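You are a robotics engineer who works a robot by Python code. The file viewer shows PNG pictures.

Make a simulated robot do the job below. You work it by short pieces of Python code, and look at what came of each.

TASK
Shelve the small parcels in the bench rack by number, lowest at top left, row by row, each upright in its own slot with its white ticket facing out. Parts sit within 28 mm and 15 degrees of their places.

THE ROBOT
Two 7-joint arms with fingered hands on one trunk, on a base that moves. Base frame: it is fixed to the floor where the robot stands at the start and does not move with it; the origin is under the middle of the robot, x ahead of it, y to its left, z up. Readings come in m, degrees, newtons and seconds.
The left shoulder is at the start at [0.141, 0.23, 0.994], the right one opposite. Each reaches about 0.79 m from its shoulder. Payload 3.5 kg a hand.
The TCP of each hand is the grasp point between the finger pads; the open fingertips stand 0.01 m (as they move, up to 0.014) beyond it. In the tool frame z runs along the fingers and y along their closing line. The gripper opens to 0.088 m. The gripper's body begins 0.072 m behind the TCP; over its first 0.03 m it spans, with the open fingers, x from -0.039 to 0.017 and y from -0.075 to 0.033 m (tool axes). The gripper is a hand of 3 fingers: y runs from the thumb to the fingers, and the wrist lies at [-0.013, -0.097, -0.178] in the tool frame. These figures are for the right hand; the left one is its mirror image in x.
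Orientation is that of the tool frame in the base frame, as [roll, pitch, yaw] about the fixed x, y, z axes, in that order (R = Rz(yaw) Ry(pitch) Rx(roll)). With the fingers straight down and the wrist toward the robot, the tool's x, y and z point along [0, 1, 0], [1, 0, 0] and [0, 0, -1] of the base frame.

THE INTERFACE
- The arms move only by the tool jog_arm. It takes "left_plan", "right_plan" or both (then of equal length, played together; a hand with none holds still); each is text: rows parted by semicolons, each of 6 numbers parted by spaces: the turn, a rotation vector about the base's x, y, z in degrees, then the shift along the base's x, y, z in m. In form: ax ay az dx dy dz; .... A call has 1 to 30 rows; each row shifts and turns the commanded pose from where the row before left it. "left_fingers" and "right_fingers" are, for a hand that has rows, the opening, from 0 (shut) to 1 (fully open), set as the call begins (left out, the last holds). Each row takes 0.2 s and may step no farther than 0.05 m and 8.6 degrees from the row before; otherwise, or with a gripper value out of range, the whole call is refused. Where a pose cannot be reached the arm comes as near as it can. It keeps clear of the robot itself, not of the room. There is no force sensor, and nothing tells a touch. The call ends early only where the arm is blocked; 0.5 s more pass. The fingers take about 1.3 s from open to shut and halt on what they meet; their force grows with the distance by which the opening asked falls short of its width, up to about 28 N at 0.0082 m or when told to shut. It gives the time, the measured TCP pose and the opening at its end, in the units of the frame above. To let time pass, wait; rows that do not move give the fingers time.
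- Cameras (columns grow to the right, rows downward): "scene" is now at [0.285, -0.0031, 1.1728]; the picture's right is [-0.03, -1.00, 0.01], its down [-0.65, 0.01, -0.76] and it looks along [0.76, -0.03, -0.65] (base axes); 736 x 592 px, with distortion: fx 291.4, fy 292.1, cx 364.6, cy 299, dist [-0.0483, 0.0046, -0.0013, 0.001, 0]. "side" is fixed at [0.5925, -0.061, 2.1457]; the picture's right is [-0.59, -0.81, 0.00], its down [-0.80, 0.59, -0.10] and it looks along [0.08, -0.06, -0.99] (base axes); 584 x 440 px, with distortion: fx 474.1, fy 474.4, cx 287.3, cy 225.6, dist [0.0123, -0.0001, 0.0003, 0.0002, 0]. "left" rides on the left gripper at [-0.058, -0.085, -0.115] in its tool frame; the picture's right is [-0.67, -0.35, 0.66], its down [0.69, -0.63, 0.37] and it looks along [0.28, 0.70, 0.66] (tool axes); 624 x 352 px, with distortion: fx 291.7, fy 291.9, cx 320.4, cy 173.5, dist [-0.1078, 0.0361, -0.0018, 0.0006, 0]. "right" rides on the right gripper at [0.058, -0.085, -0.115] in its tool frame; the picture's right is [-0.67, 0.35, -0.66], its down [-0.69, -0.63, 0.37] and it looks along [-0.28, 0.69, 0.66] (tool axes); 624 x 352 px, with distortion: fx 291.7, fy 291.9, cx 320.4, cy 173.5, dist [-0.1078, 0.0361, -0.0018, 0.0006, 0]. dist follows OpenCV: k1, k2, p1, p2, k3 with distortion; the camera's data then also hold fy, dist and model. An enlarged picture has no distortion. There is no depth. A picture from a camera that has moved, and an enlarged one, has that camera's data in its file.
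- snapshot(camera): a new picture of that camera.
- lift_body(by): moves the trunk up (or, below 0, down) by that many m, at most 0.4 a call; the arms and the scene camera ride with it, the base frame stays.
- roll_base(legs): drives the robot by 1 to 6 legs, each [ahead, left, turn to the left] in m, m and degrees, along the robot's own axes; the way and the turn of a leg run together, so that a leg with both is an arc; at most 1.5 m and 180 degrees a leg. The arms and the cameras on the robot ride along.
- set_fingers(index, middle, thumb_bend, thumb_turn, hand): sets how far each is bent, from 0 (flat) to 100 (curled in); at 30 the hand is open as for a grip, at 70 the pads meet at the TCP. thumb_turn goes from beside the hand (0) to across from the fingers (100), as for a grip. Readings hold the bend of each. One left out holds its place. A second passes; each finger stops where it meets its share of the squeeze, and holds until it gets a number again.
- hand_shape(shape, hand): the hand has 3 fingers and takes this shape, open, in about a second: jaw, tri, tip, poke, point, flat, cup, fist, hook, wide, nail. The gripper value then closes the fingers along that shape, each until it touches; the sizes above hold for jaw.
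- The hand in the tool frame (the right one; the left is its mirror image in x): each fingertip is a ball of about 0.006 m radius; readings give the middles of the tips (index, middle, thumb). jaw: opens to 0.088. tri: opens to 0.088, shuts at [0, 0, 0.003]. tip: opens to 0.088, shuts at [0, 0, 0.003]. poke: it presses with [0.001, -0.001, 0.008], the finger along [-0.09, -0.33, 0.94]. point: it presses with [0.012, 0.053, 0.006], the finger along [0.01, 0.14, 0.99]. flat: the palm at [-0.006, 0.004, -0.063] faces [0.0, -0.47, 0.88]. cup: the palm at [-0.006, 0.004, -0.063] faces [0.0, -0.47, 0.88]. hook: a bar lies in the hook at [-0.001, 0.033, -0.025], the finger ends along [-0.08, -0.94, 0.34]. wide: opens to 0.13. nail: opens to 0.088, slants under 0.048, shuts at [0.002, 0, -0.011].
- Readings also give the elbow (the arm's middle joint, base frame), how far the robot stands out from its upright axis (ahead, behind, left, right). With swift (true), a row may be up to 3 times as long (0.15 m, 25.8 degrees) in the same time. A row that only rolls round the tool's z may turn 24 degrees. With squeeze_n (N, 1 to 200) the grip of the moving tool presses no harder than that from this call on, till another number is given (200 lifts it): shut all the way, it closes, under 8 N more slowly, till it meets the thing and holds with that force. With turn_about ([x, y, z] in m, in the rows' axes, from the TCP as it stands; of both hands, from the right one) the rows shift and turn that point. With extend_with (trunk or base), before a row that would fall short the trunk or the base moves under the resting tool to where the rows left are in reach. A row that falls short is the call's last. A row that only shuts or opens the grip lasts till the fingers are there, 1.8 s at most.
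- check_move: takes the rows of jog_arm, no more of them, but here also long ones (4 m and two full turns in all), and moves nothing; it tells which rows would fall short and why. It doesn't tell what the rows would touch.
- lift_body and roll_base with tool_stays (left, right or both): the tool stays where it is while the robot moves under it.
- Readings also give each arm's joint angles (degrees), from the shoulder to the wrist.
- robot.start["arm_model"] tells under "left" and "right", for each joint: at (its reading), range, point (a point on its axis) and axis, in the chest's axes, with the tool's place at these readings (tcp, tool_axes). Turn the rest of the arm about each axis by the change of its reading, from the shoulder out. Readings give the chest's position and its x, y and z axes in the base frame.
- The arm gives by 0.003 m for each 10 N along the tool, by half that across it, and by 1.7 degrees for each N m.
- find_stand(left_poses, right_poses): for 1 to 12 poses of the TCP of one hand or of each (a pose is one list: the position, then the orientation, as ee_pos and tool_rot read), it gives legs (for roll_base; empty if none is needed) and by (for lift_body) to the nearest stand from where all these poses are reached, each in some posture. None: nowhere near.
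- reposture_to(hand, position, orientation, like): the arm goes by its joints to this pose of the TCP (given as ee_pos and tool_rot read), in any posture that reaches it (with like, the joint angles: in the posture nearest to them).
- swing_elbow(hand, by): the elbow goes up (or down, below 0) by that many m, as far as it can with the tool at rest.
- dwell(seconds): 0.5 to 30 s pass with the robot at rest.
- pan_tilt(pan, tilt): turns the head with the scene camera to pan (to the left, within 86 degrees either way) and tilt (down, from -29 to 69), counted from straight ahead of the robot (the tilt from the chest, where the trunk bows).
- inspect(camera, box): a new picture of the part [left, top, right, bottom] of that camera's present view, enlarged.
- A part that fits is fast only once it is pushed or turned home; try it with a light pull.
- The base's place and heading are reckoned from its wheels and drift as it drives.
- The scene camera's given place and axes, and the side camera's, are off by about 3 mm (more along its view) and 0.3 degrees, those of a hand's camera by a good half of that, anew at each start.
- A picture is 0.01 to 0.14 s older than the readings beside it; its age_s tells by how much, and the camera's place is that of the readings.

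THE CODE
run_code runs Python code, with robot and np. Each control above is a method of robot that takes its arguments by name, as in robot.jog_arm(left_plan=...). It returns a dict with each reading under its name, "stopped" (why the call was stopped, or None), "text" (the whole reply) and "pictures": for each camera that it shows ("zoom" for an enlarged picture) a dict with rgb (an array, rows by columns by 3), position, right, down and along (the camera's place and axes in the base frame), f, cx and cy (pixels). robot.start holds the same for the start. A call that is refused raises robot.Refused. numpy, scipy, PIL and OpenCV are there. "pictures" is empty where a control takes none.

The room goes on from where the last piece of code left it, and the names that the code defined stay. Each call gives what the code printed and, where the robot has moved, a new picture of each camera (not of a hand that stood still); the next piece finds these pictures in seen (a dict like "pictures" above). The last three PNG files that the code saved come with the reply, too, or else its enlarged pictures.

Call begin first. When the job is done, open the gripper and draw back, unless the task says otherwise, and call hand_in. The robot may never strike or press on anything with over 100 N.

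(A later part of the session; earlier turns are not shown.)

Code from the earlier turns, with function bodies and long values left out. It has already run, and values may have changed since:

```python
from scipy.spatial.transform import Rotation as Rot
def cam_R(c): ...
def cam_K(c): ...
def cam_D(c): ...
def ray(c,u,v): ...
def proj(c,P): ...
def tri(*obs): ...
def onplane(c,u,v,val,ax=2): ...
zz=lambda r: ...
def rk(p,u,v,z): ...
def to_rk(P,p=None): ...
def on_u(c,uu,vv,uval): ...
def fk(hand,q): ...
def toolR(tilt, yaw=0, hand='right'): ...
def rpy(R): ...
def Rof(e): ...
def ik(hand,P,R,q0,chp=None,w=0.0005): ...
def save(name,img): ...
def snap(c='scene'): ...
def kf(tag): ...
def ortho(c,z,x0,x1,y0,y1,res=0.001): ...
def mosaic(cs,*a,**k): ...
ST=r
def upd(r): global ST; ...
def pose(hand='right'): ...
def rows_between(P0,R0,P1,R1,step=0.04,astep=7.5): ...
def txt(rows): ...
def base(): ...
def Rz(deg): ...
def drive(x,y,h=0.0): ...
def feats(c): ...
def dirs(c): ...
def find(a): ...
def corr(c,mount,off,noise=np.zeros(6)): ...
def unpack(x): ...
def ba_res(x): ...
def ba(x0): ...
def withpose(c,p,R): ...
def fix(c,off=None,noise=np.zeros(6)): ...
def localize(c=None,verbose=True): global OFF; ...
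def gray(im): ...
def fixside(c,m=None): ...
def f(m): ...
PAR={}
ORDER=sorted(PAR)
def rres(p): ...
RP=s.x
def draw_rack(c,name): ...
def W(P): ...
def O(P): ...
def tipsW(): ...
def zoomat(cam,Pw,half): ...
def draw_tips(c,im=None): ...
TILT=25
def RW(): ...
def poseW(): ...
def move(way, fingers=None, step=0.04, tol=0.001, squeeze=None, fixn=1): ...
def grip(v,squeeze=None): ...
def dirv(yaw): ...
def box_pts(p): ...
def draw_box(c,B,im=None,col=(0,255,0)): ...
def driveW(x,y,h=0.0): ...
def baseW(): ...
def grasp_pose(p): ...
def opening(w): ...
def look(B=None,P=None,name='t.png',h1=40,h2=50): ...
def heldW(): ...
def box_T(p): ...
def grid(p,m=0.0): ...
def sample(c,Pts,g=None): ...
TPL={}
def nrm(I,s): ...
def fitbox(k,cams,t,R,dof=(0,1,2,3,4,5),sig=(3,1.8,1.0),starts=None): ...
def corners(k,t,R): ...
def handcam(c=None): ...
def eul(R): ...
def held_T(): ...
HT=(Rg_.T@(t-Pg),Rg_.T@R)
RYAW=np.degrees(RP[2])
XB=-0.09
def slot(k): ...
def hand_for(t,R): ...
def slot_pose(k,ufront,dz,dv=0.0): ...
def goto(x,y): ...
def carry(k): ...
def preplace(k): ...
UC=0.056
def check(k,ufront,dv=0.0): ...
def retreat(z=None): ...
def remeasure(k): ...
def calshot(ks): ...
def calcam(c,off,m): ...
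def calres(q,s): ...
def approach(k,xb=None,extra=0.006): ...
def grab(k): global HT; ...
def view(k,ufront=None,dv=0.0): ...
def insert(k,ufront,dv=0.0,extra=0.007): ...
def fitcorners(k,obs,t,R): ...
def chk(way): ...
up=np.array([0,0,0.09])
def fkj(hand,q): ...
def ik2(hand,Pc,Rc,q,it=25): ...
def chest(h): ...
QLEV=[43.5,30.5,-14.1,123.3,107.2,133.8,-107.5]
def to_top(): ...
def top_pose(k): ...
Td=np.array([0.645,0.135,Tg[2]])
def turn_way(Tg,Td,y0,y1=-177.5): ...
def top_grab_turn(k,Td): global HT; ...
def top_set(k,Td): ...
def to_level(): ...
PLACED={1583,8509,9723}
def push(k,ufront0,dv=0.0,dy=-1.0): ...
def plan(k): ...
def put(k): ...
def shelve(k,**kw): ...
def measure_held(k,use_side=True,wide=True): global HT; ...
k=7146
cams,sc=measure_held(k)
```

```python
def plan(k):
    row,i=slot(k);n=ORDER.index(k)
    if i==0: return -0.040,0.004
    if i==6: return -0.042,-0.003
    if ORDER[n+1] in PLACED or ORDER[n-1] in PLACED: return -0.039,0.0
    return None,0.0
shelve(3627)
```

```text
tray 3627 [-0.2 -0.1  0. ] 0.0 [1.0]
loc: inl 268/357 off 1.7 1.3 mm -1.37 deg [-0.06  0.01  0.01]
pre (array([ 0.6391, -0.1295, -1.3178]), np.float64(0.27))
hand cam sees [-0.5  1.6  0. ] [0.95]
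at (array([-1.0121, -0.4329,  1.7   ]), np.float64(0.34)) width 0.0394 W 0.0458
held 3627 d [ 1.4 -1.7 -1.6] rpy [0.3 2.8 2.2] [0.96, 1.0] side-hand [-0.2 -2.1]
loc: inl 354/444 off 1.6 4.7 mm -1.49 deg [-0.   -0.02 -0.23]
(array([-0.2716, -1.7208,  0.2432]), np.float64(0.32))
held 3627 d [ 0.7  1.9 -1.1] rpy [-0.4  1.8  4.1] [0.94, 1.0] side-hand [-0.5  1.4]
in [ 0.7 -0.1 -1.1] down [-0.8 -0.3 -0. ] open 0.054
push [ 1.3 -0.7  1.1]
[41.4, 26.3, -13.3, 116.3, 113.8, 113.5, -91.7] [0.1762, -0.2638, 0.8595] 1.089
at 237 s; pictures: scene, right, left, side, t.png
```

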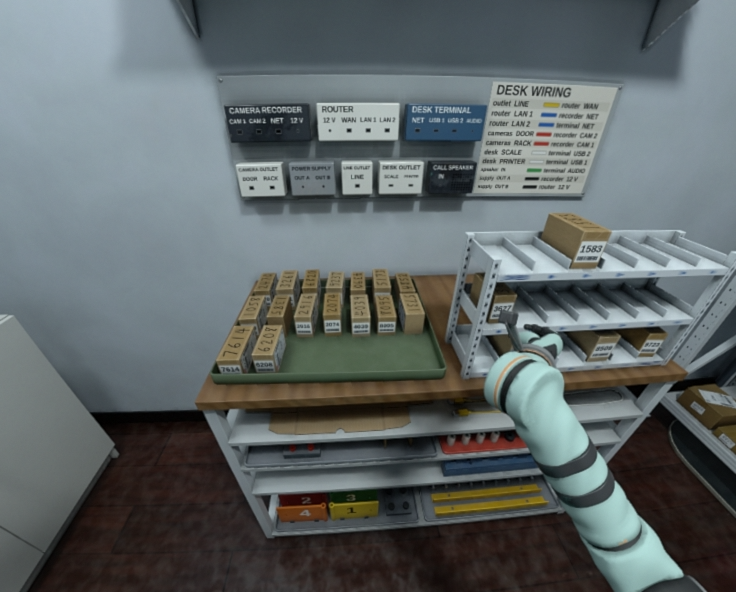

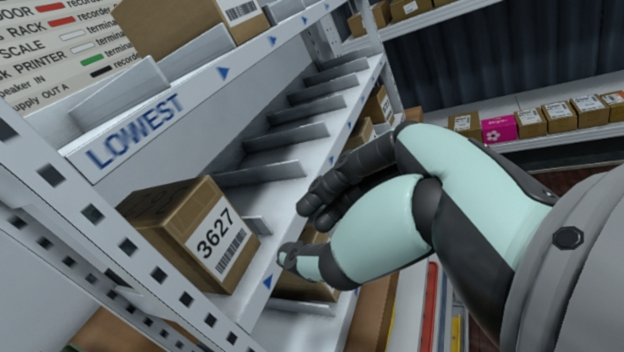

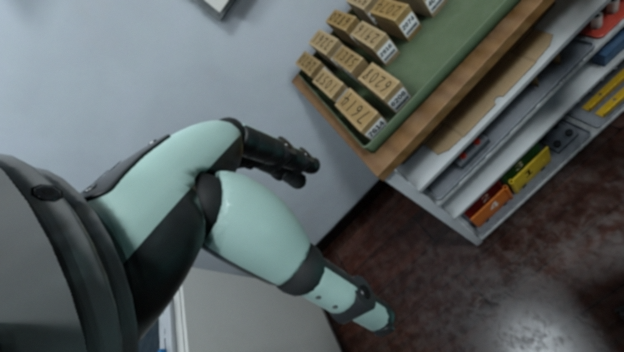

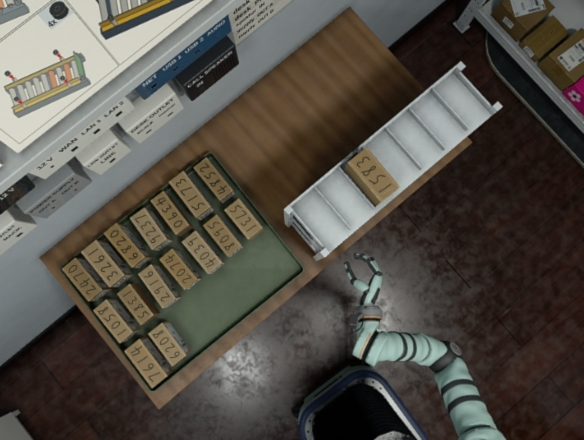

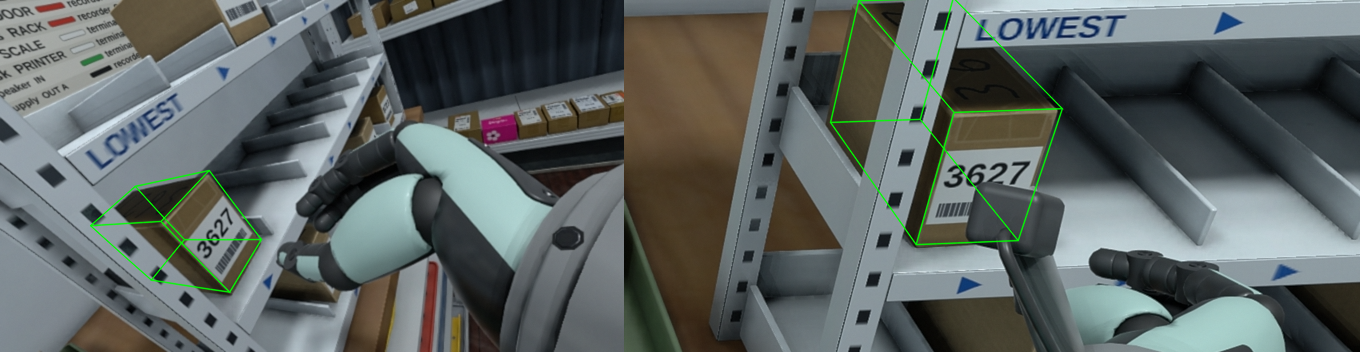

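```python
shelve(6208)
```

```text
tray 6208 [-0.1 -0.1  0. ] -0.0 [1.0]
loc: inl 256/334 off 4.4 2.0 mm -1.40 deg [-0.04 -0.02 -0.39]
pre (array([-0.8693, -0.8193,  0.5822]), np.float64(0.15))
hand cam sees [ 0.8 -0.   0. ] [0.95]
at (array([-0.4342, -0.32  , -0.5   ]), np.float64(0.64)) width 0.0416 W 0.0469
held 6208 d [ 1.3  0.1 -3.1] rpy [0.3 3.6 1.5] [0.96, 1.0] side-hand [-1.3 -1.3]
loc: inl 323/423 off -0.3 9.1 mm -1.70 deg [0.   0.01 0.3 ]
(array([-0.8704, -0.6703,  1.5378]), np.float64(0.22))
held 6208 d [ 1.6 -0.1 -2.9] rpy [-1.7  2.4  5. ] [0.96, 0.99] side-hand [ 0.1 -0.7]
in [-1.1  0.5  0.7] down [-1.1 -0.1 -0.6] open 0.0563
push [-0.5  1.8  1.9]
[45.0, 22.4, -11.8, 108.4, 115.2, 107.0, -89.3] [0.2012, -0.6735, 0.8615] 1.0901
at 270 s; pictures: scene, right, left, side, t.png
```

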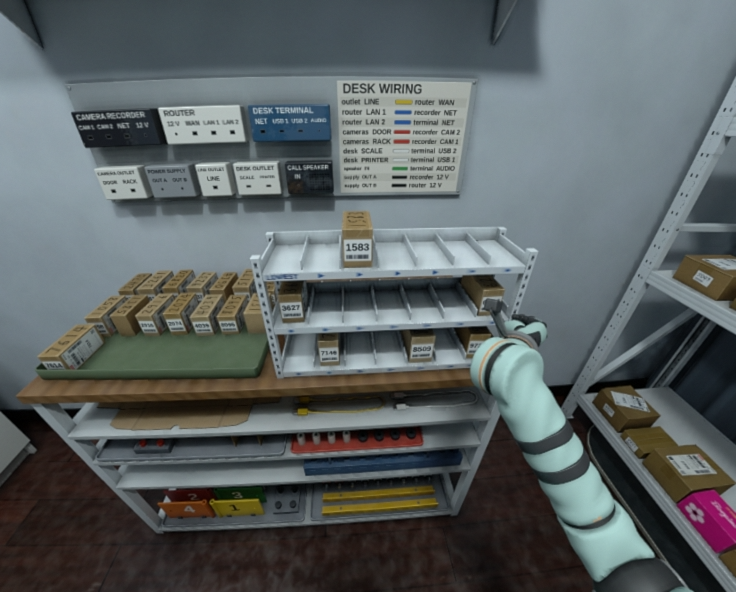

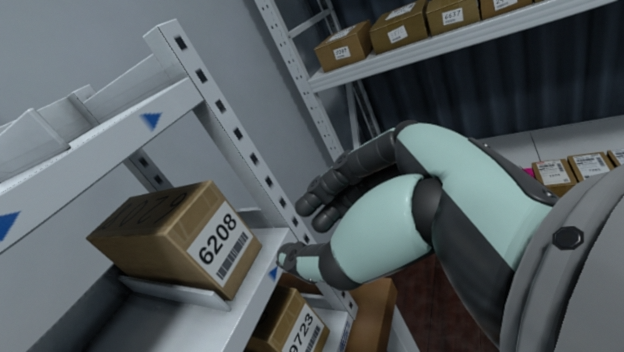

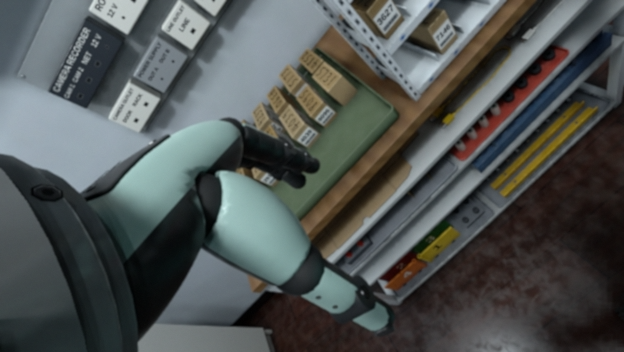

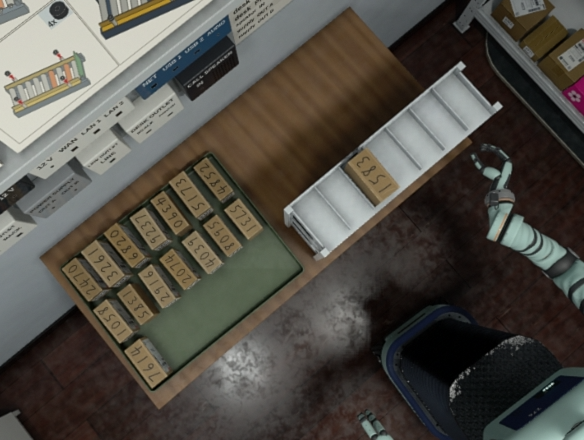

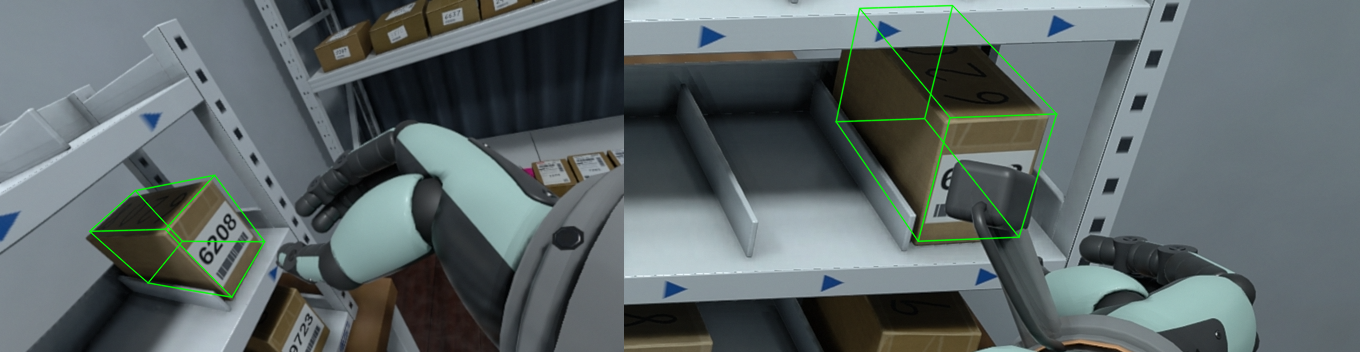

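```python
shelve(7614)
```

```text
tray 7614 [-0.2 -0.1  0. ] 0.0 [1.0]
loc: inl 266/340 off 2.9 2.3 mm -1.74 deg [-0.05 -0.02 -0.29]
pre (array([-0.8378, -0.0763, -0.5178]), np.float64(0.43))
hand cam sees [-1.9  2.7  0. ] [0.94]
at (array([-0.1598, -1.168 ,  0.1   ]), np.float64(0.47)) width 0.0455 W 0.0516
held 7614 d [ 1.5 -2.3 -2.5] rpy [0.8 3.1 2. ] [0.93, 0.99] side-hand [-0.8  0.4]
loc: inl 354/455 off -2.4 7.7 mm -2.00 deg [0.   0.01 0.13]
(array([-0.4316, -1.1582,  0.4535]), np.float64(0.33))
held 7614 d [11.5 -1.9 -6.2] rpy [ 7.8 -8.4  8.1] [0.23, 0.83] side-hand [-10.8   5.2]
held 7614 d [-0.9  0.6  0.6] rpy [ 8.  -7.9  8. ] [0.23, 0.85] side-hand [-9.9  4.6]
Traceback (most recent call last):
  File "code44", line 1, in <module>
    shelve(7614)
    ~~~~~~^^^^^^
  File "code40", line 26, in shelve
    retreat();approach(k,**kw);grab(k);carry(k);put(k)
                                                ~~~^^^
  File "code40", line 18, in put
    cams,sc=preplace(k);assert sc>0.75
                               ^^^^^^^
AssertionError
at 289 s; pictures: scene, right, left, side, 397_zoom.png, 404_zoom.png, 407_zoom.png
```

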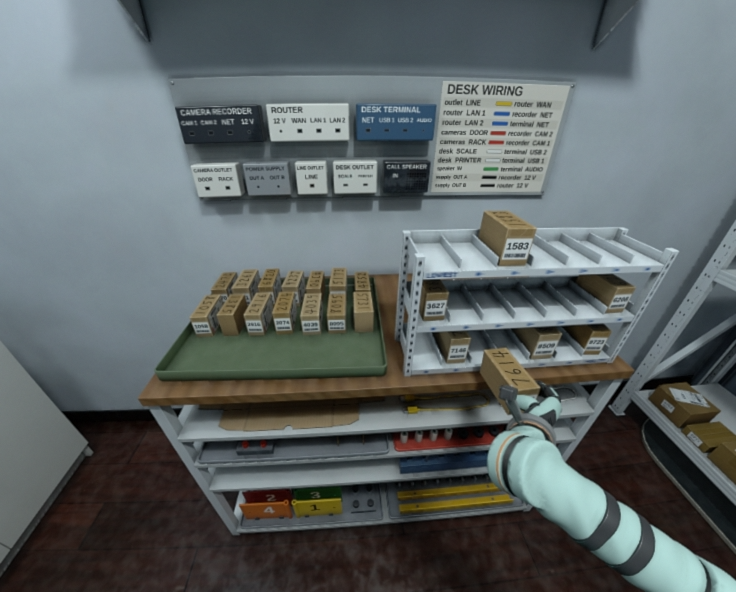

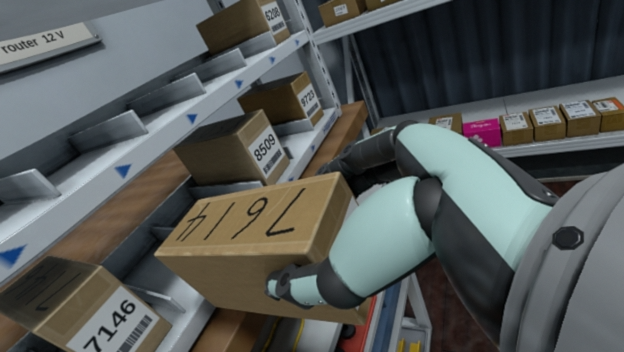

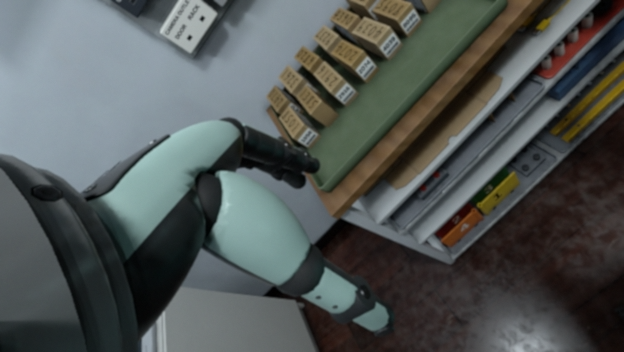

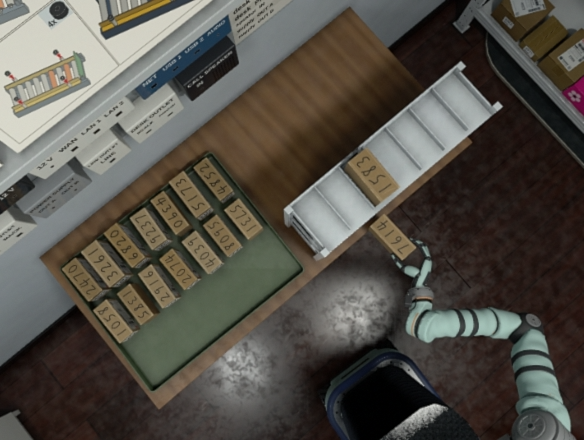

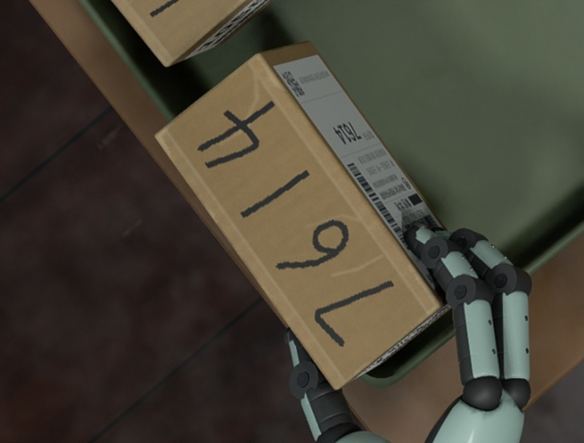

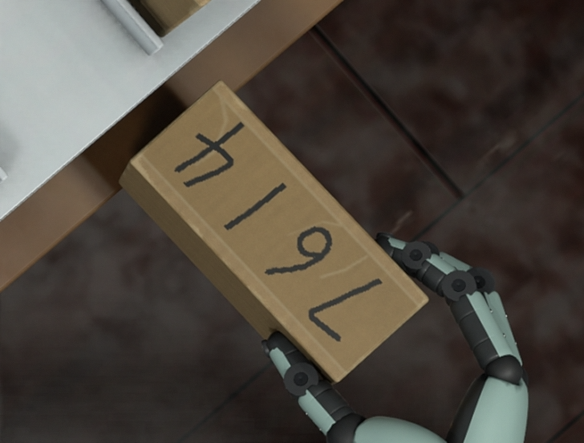

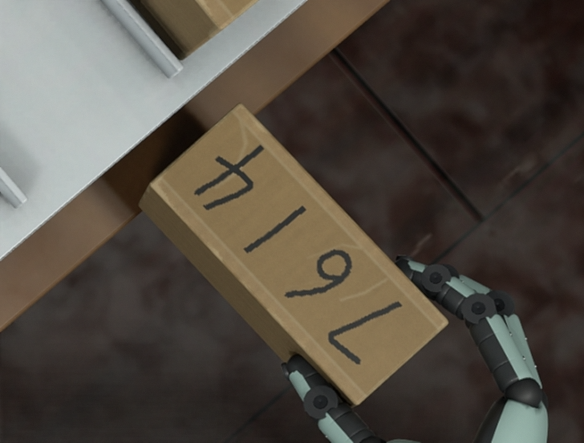

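```python
def measure_held(k,use_side=True,wide=True):
    global HT
    t,R=held_T();P,Rh=poseW();cams=[handcam(),zoomat('side',t,45)];g=grid(PAR[k]);tp=nrm(TPL[k],3)
    t0_,R0_,s0=fitbox(k,cams[1:],t,R,dof=(0,1,5))
    if s0[0]<0.7: t0_,R0_=t,R
    c_=[]
    for a in (-3,0,2,4,6,9,13):
        for ro in (-3,0,3):
            for dz in (-0.004,-0.002,0,0.002):
                R1=R0_@Rot.from_euler('xy',[ro,a],degrees=True).as_matrix();t1=t0_+[0,0,dz-0.03*np.radians(a)]
                c_.append(((nrm(sample(cams[0],g@R1.T+t1),3)*tp).sum(),t1,R1))
    c_.sort(key=lambda o:-o[0]);best=None
    for _,t1,R1 in c_[:6]:
        o=fitbox(k,cams[:1],t1,R1,sig=(2.5,1.6,1.0))
        if best is None or o[2][0]>best[2][0]: best=o
        if o[2][0]>0.85: break
    tt,RR,sc=best
    t2,R2,s2=fitbox(k,cams[1:],tt,RR,dof=(0,1,5));sc=sc+s2;dd=t2-tt
    if s2[0]>0.8 and np.linalg.norm(dd)<0.006: tt=tt+0.6*dd;RR=R2
    print('held',k,'d',((tt-t)*1e3).round(1),'rpy',eul(RR),sc,'side-hand',(dd[:2]*1e3).round(1))
    if min(sc)>0.7: HT=(Rh.T@(tt-P),Rh.T@RR)
    return cams,min(sc)
k=7614;P,Rh=poseW();t,R=slot_pose(k,-0.03-PAR[k]['L'],0.015);HT=(Rh.T@(t-P),Rh.T@R)
cams,sc=measure_held(k);B=corners(k,*held_T());save('t.png',np.hstack([draw_box(cams[0],B),draw_box(cams[1],B)[44:396]]));print(ST['right_width'],ST['right_fingertips'])
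```

```text
held 7614 d [ 0.7  2.2 -4.3] rpy [-2.1  5.3  4.8] [0.92, 0.99] side-hand [-1.2  0.9]
0.0374 [[0.0053, 0.0269, 0.0034], [-0.0088, 0.0271, 0.0027], [-0.0009, -0.0296, 0.0033]]
at 289 s; pictures: t.png
```

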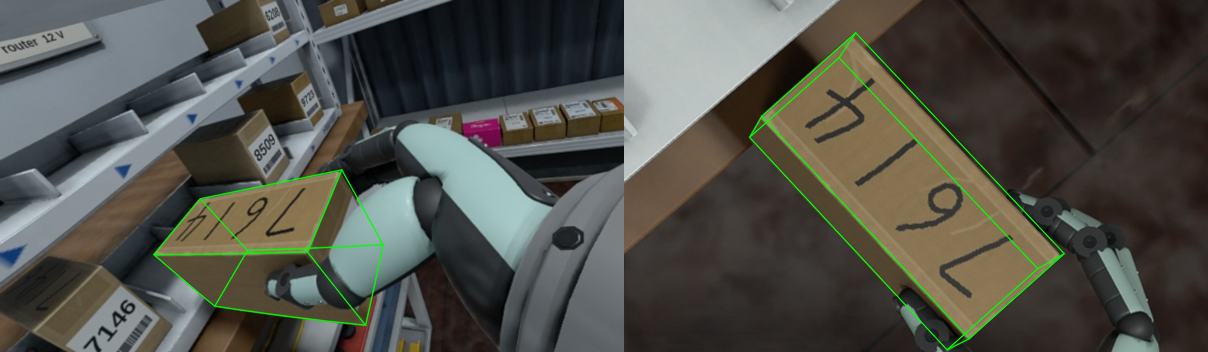

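```python
def put(k):
    cams,sc=preplace(k);assert sc>0.75
    r_=eul(held_T()[1])
    if max(abs(r_[0]),abs(r_[1]),abs(r_[2]-RYAW))>3.5:
        cams,sc=preplace(k);assert sc>0.75;r_=eul(held_T()[1])
    assert abs(r_[0])<4 and abs(r_[1])<4 and abs(r_[2]-RYAW)<4
    uf,dv=plan(k)
    insert(k,UC-PAR[k]['L']/2 if uf is None else uf,dv)
    if uf is not None: push(k,uf,dv)
    PLACED.add(k);view(k,None,dv)
put(k)
```

```text
(array([-0.6101, -0.3927, -1.157 ]), np.float64(0.4))
held 7614 d [0.2 0.9 2. ] rpy [1.  0.  3.6] [0.92, 0.98] side-hand [-0.9  0.9]
in [ 0.2 -2.   0. ] down [-1.   0.4 -0.9] open 0.0613
push [-0.9 -0.5  0.3]
at 300 s; pictures: scene, right, side, t.png
```

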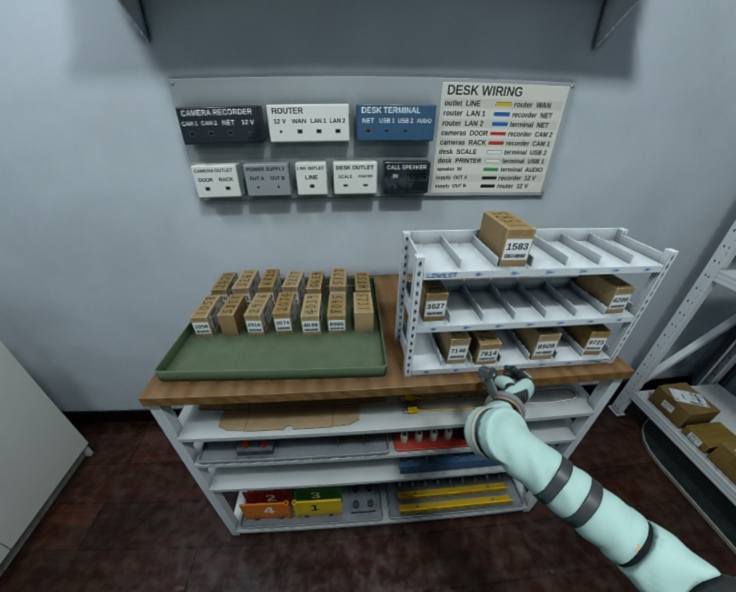

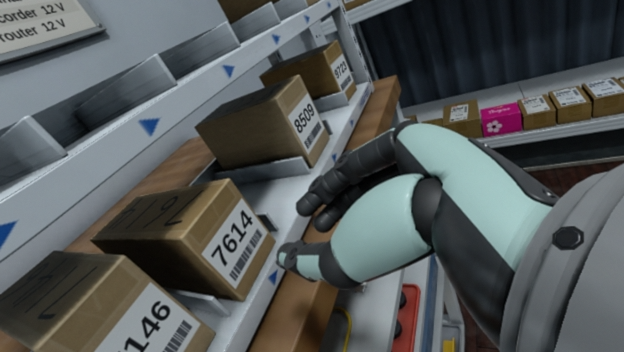

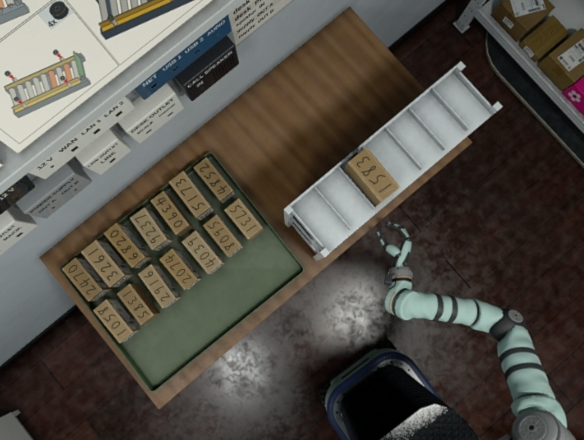

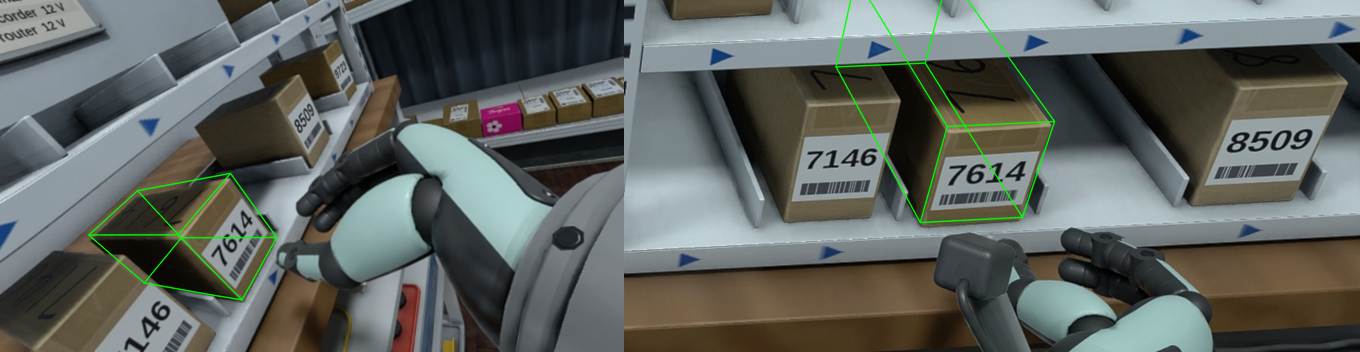

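```python
def arm_clear():
    P,R=poseW();wr=P+R@np.array([-0.013,-0.097,-0.178]);el=W(ST['right_elbow'])
    sh=W(np.array(ST['chest position'])+np.array(ST['chest axes']).T@np.array([0.04,-0.229,0.038]))
    def dist(X):
        q=to_rk(X);lo=np.array([-0.012,-0.016,0.8]);hi=np.array([0.135,0.513,1.10]);d1=np.linalg.norm(np.maximum(0,np.maximum(lo-q,q-hi)))
        return d1
    fa=np.linspace(el,wr,15)
    over=[X[2]-0.83 for X in fa if X[0]>0.50]
    return 'rack dist: upper %.3f fore %.3f; forearm axis over tray rim %.3f'%(min(dist(X) for X in np.linspace(sh,el,10)),min(dist(X) for X in fa),min(over) if over else 9)
retreat(z=1.0);goto(XB,0.33);to_top()
k=5731;remeasure(k);p=PAR[k]
goto(0.19,0.33);print(arm_clear())
Tg,Rt=top_pose(k);Td=np.array([0.65,0.19,Tg[2]])
print(chk([(Tg+up,Rt),(Tg,Rt),(Tg+up,Rt)]+turn_way(Tg,Td,p['yaw'])+[(Td,toolR(90,-177.5))]))
print(move((Tg+up+[-0.03,0.06,0.02],Rt),fingers=opening(p['W']+0.007),fixn=0),arm_clear(),ST['right_elbow'])
```

```text
loc: inl 299/387 off -0.6 1.7 mm -2.13 deg [-0.    0.   -0.14]
loc: inl 309/401 off 2.0 1.9 mm -2.10 deg [-0.02  0.04 -0.12]
[136.2, 53.2, -119.2, 99.1, -115.6, 118.3, -74.3] [0.0727, -0.0022, 1.2808] [0.2645, 0.1119, 1.001]
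tray 5731 [-0.1 -0.1  0. ] -0.0 [1.0]
loc: inl 131/187 off -0.5 0.5 mm -2.07 deg [-0.   -0.03 -1.23]
rack dist: upper 0.246 fore 0.246; forearm axis over tray rim 0.348
every row is in reach
right fingertips at the last pose, as now bent (base frame): [[0.638, 0.228, 0.848], [0.652, 0.229, 0.848], [0.645, 0.199, 0.848]]
(array([ 1.4597, -0.9479, -0.6762]), np.float64(0.25)) rack dist: upper 0.194 fore 0.187; forearm axis over tray rim 0.309 [0.5115, -0.0257, 1.2491]
at 316 s; pictures: scene, right, left, side, 436_zoom.png
```

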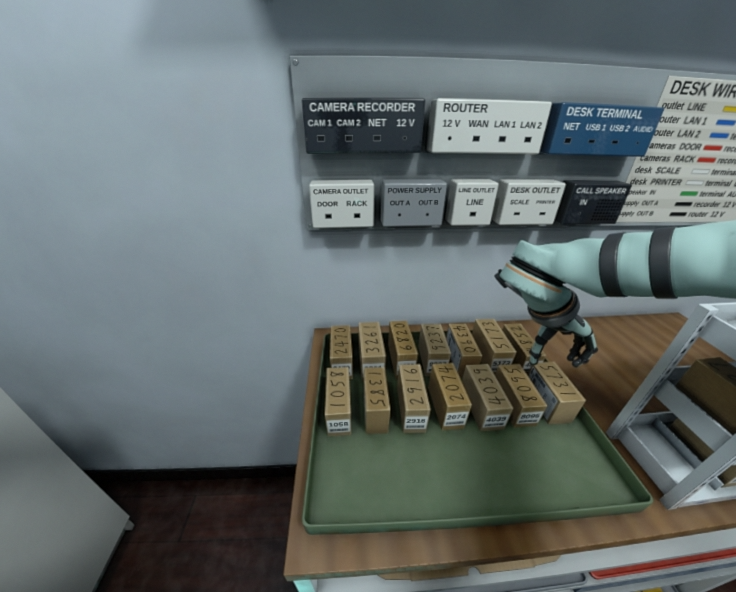

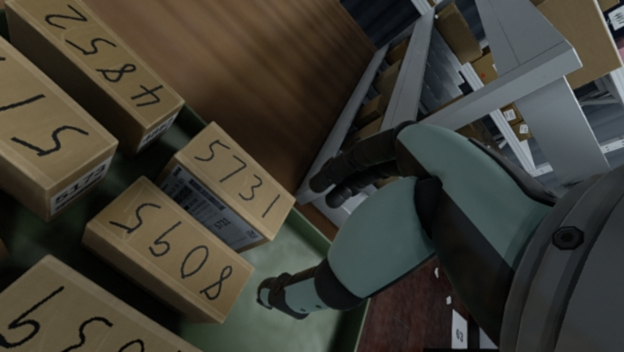

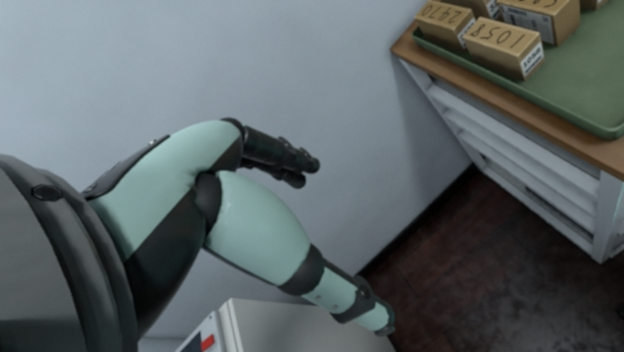

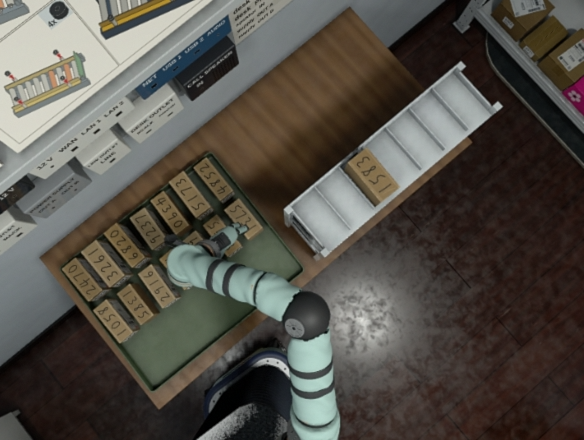

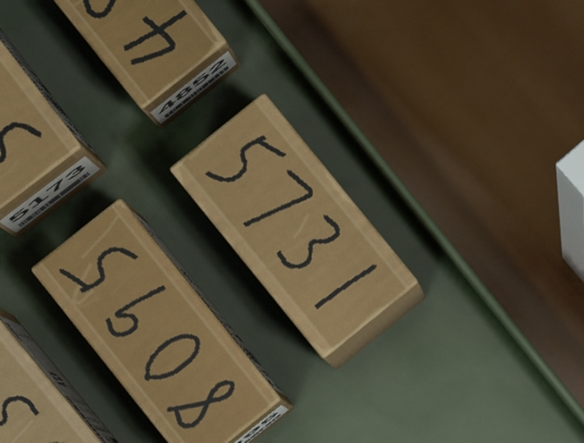

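```python
t,R=box_T(p);tt,RR,sc=fitbox(k,[handcam()],t,R,dof=(0,1,5));print((tt-t)*1e3,sc);assert np.linalg.norm(tt-t)<0.003
print(move([(Tg+up,Rt),(Tg+[0,0,0.04],Rt,0.02)]),arm_clear())
top_grab_turn(k,Td);print(arm_clear())
B=corners(k,*held_T());look(B,P=B.mean(0),h1=60,h2=80)
```

```text
[ 0.5795 -0.8534  0.    ] [0.98]
(array([0.5114, 0.729 , 0.4238]), np.float64(0.31)) rack dist: upper 0.145 fore 0.135; forearm axis over tray rim 0.240
(array([-1.1886, -0.371 , -0.8762]), np.float64(0.14))
width 0.0427
(array([-0.363 , -0.4455,  2.1238]), np.float64(0.32)) 0.0407
[94.4, 75.0, -77.0, 110.9, -73.6, 64.8, 116.9] [0.4886, -0.1121, 1.151]
rack dist: upper 0.104 fore 0.095; forearm axis over tray rim 0.292
at 332 s; pictures: scene, right, side, t.png
```

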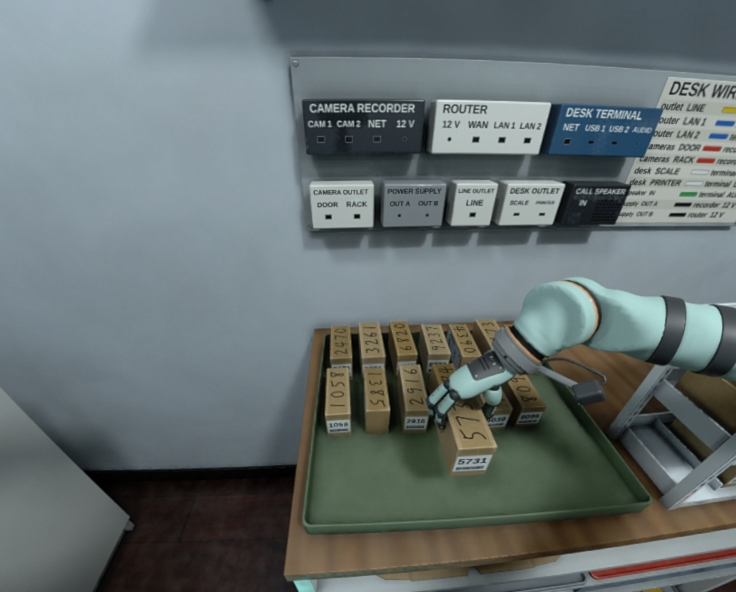

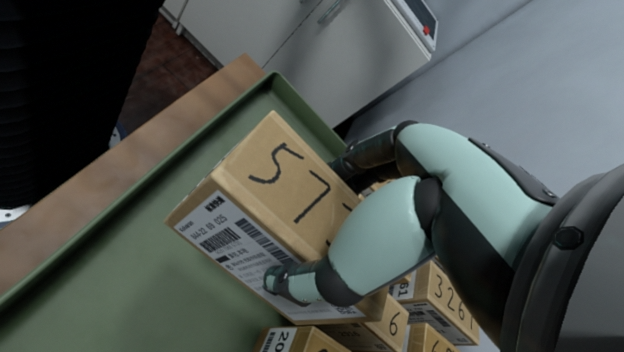

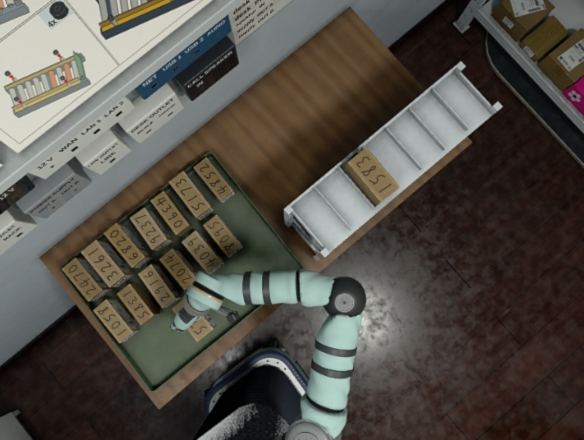

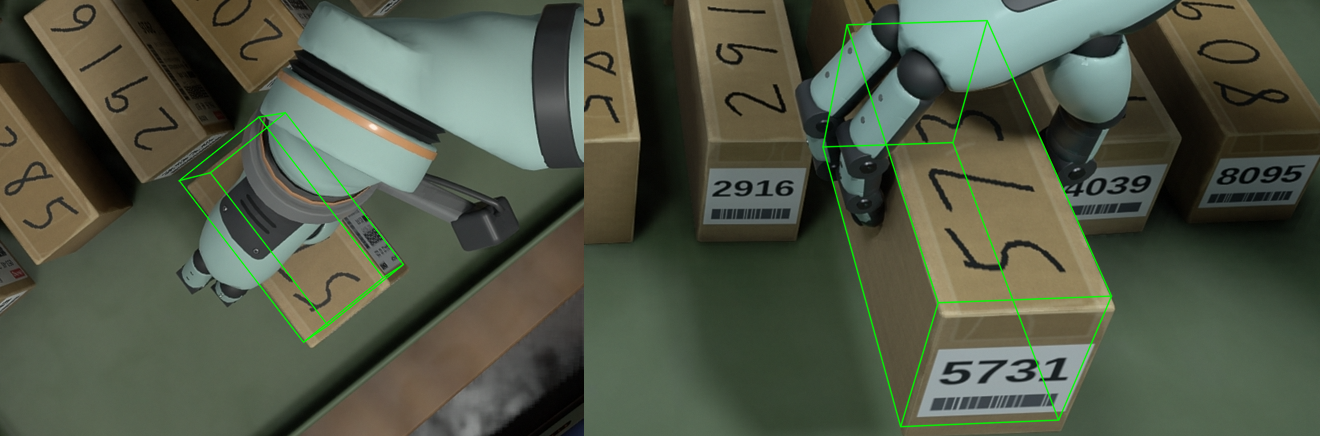

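```python
Td=Td+[0,0.03,0];move((Td+up,toolR(90,-177.5)),step=0.02,fixn=0)
top_set(k,Td);to_level();upd(robot.swing_elbow(hand='right',by=-0.25));remeasure(k);print(ST['right_joint angles'],ST['right_elbow'])
```

```text
(array([ 0.821 ,  0.274 , -0.6762]), np.float64(0.12)) (array([0.321 , 1.474 , 2.0238]), np.float64(0.12)) [0.514, -0.0924, 1.1057]
loc: inl 301/375 off 1.1 0.9 mm -2.10 deg [-0.02  0.03  0.18]
[94.0, 72.0, -85.3, 126.4, 157.0, 132.9, -42.1] [0.054, -0.1153, 1.1381] [0.3213, 0.0621, 1.0013]
tray 5731 [-5.  -3.2  0. ] 0.3 [0.99]
[45.1, 36.5, -18.6, 124.7, 107.5, 140.6, -106.3] [0.0217, -0.0491, 0.896]
at 354 s; pictures: scene, right, left, side, 466_zoom.png
```

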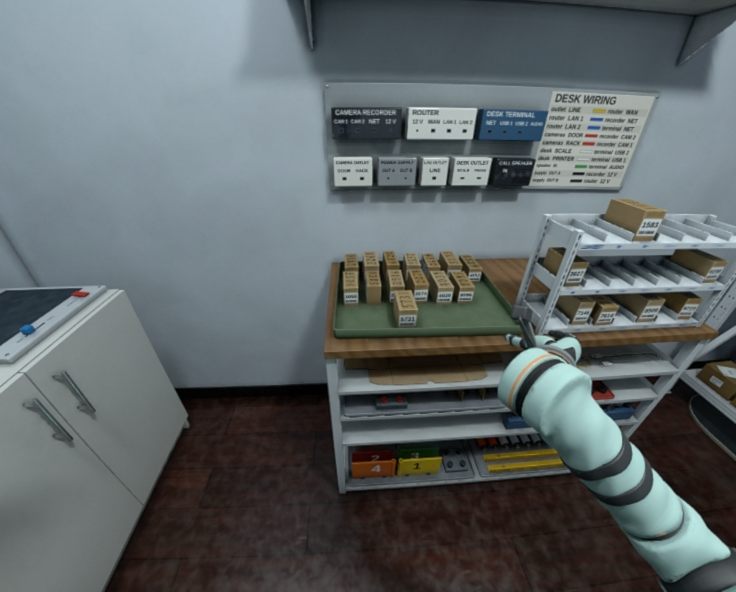

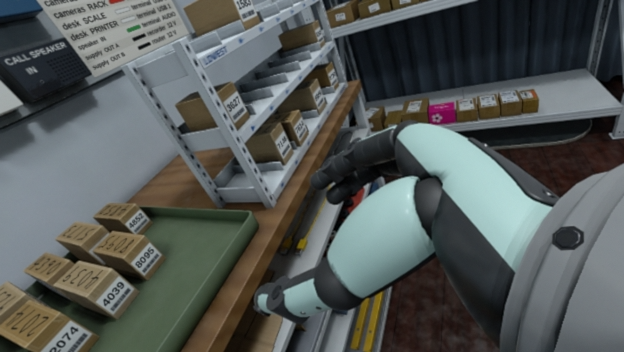

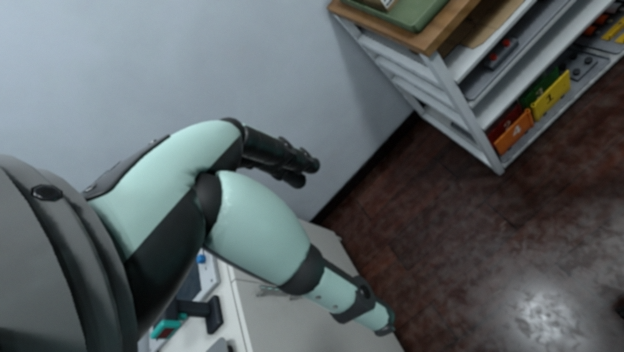

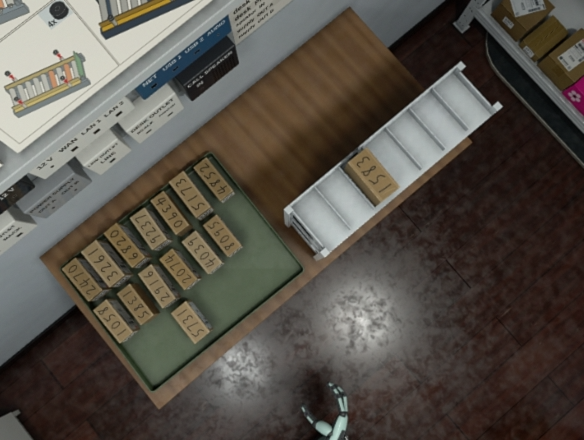

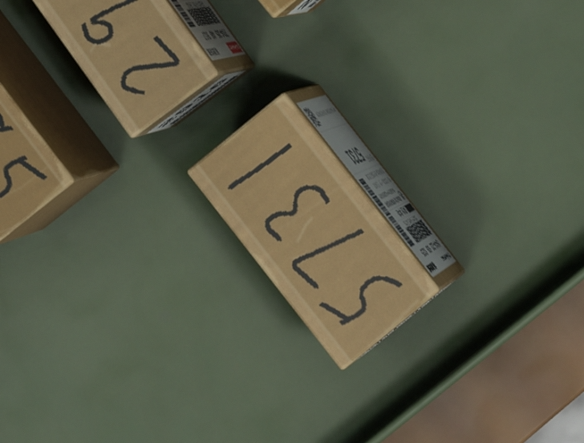

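```python
def grab(k):
    global HT
    Gp,Rg=grasp_pose(PAR[k]);t,R=box_T(PAR[k])
    tt,RR,sc=fitbox(k,[handcam()],t,R,dof=(0,1,5));print('hand cam sees',((tt-t)*1e3).round(1),sc)
    assert sc[0]>0.8 and np.linalg.norm(tt-t)<0.0045
    e=move((Gp+(tt-t)*0.7,Rg),step=0.015,fixn=0)
    grip(0,squeeze=28);upd(robot.dwell(seconds=0.8));w=ST['right_width'];print('at',e[0].round(1),'width',w,'W',round(PAR[k]['W'],4))
    assert abs(w-PAR[k]['W']+0.009)<0.008
    P,Rh=poseW();HT=(Rh.T@(t-P),Rh.T@R)
    move((P+[0,0,0.055],Rh),step=0.014,fixn=0)
    cams,sc=measure_held(k);assert sc>0.7
    assert abs(eul(held_T()[1])[1])<12
shelve(5731)
```

```text
tray 5731 [0.2 0.  0. ] 0.0 [0.99]
loc: inl 278/353 off 1.0 -2.0 mm -2.18 deg [-0.02  0.01 -0.74]
pre (array([ 1.3265, -0.1563,  0.5822]), np.float64(0.38))
hand cam sees [0.7 1.3 0. ] [0.94]
at [-0.3 -1.1  0.2] width 0.0385 W 0.0504
held 5731 d [ 2.5 -0.8 -5. ] rpy [-0.8  4.2  3. ] [0.96, 0.99] side-hand [-1.1 -0.5]
loc: inl 304/435 off 1.4 2.8 mm -2.31 deg [ 0.01 -0.01 -0.08]
(array([-0.0288, -0.5324, -0.9131]), np.float64(0.29))
held 5731 d [1.1 1.5 2.9] rpy [-0.3  1.8  4. ] [0.95, 0.99] side-hand [1.1 0.4]
in [0.2 0.6 1. ] down [0.9 0.8 0.8] open 0.058
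push [ 0.3  0.7 -0. ]
[43.5, 28.0, -12.8, 110.7, 118.7, 109.4, -87.7] [0.2002, -0.6056, 0.8735] 1.0915
at 384 s; pictures: scene, right, left, side, t.png
```

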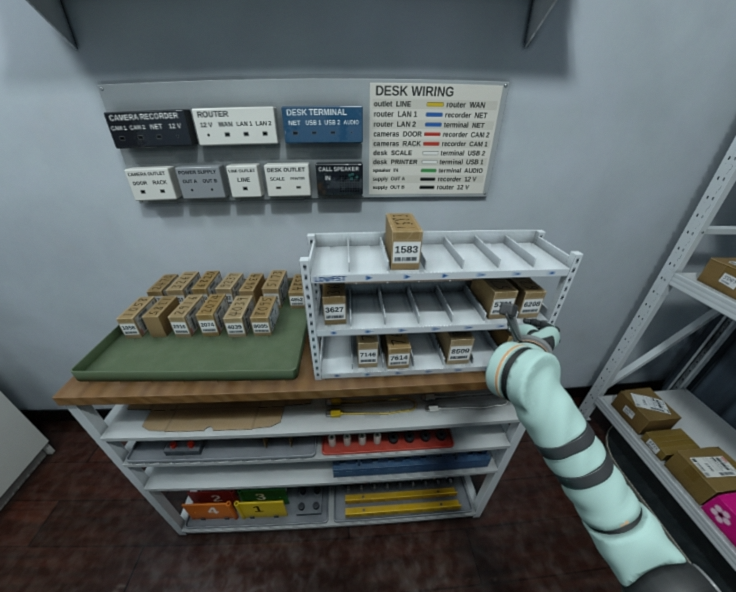

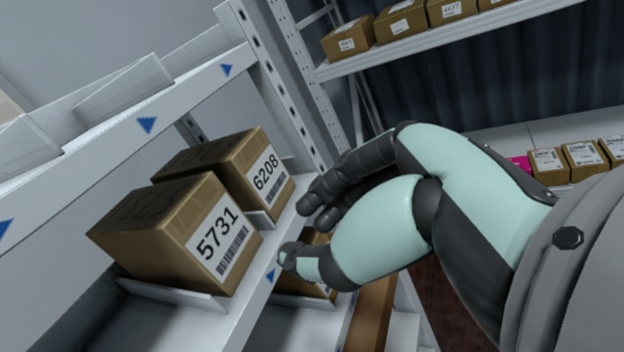

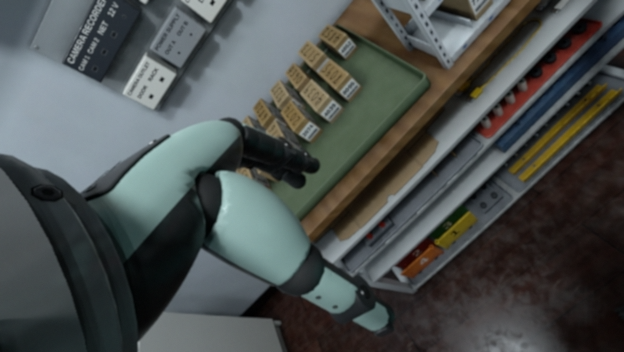

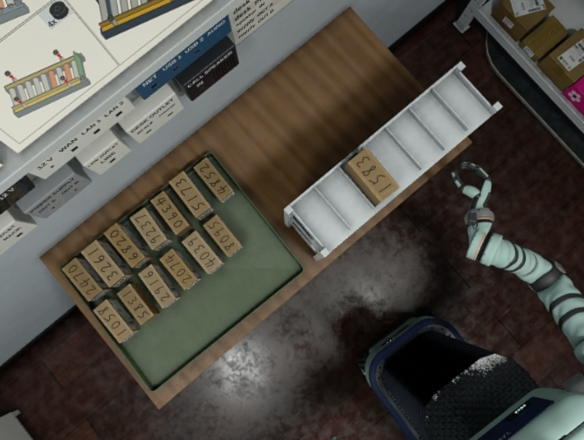

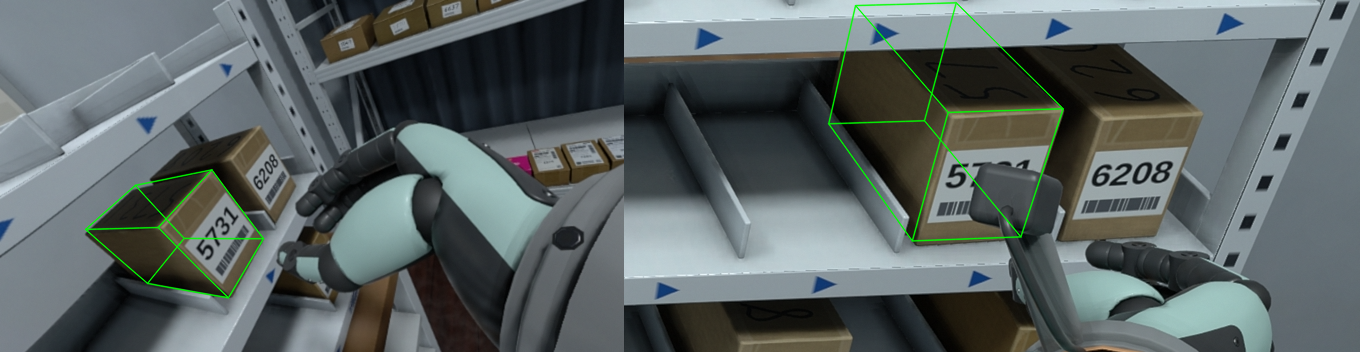

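```python
k=8095;retreat();approach(k);print(arm_clear(),ST['right_elbow'],ST['right_joint angles'],baseW())
```

```text
tray 8095 [-0.2 -0.1  0. ] -0.0 [1.0]
loc: inl 300/393 off 0.5 -1.3 mm -2.45 deg [-0.02  0.04 -0.88]
pre (array([-0.4782, -0.3042, -0.3425]), np.float64(0.18))
rack dist: upper 0.276 fore 0.229; forearm axis over tray rim 0.089 [0.3161, -0.0354, 0.8507] [40.7, 23.1, -22.5, 97.0, 115.9, 101.8, -72.5] [0.0583 0.2692 0.    ]
at 393 s; pictures: scene, right, left, side, 505_zoom.png
```

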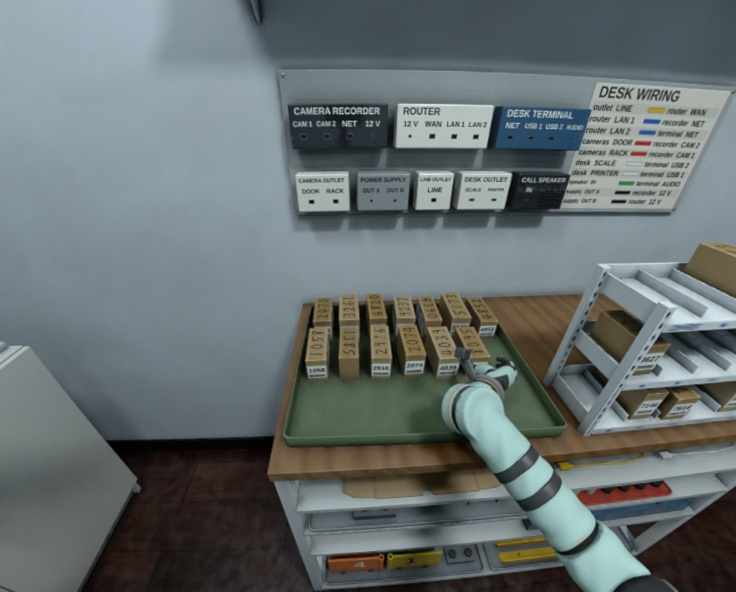

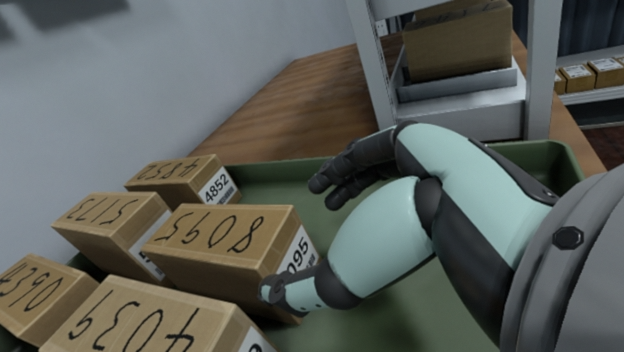

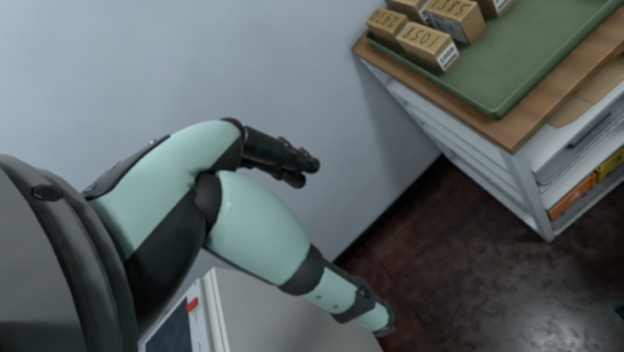

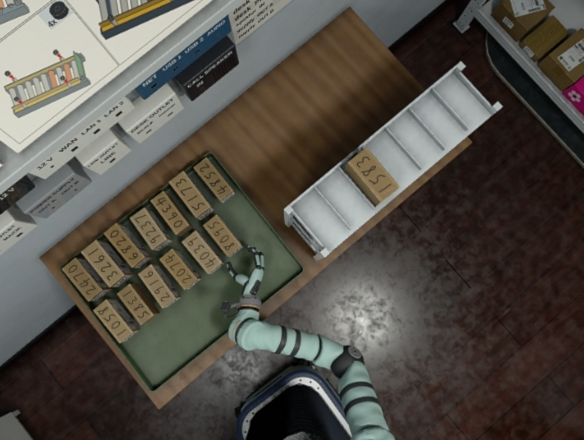

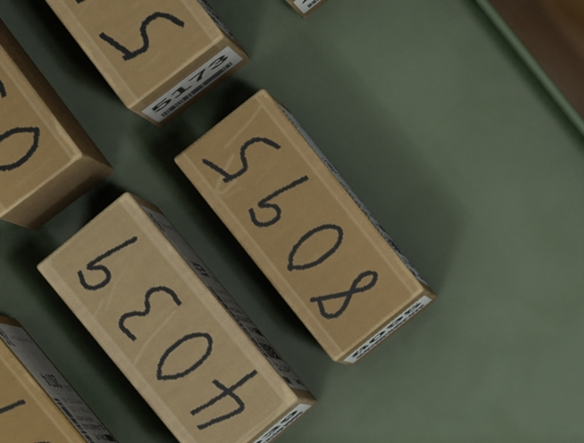

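```python
grab(k);carry(k);put(k)
```

```text
hand cam sees [2.2 1.2 0. ] [0.96]
at [0.7 0.7 0.4] width 0.0365 W 0.0478
held 8095 d [ 0.2  0.  -0.8] rpy [-0.6  2.5  2.3] [0.97, 1.0] side-hand [-0.9  0. ]
loc: inl 319/422 off -0.3 5.5 mm -2.69 deg [-0.01  0.01  0.13]
(array([-0.0855, -2.8155,  1.5943]), np.float64(0.29))
held 8095 d [ 2.4  1.3 -3.5] rpy [-0.1  1.9  3.5] [0.96, 1.0] side-hand [0.6 1. ]
in [ 0.6 -0.7  0.9] down [-0.8  0.7  0.6] open 0.0582
push [1.5 1.3 1.1]
at 416 s; pictures: scene, right, left, side, t.png
```

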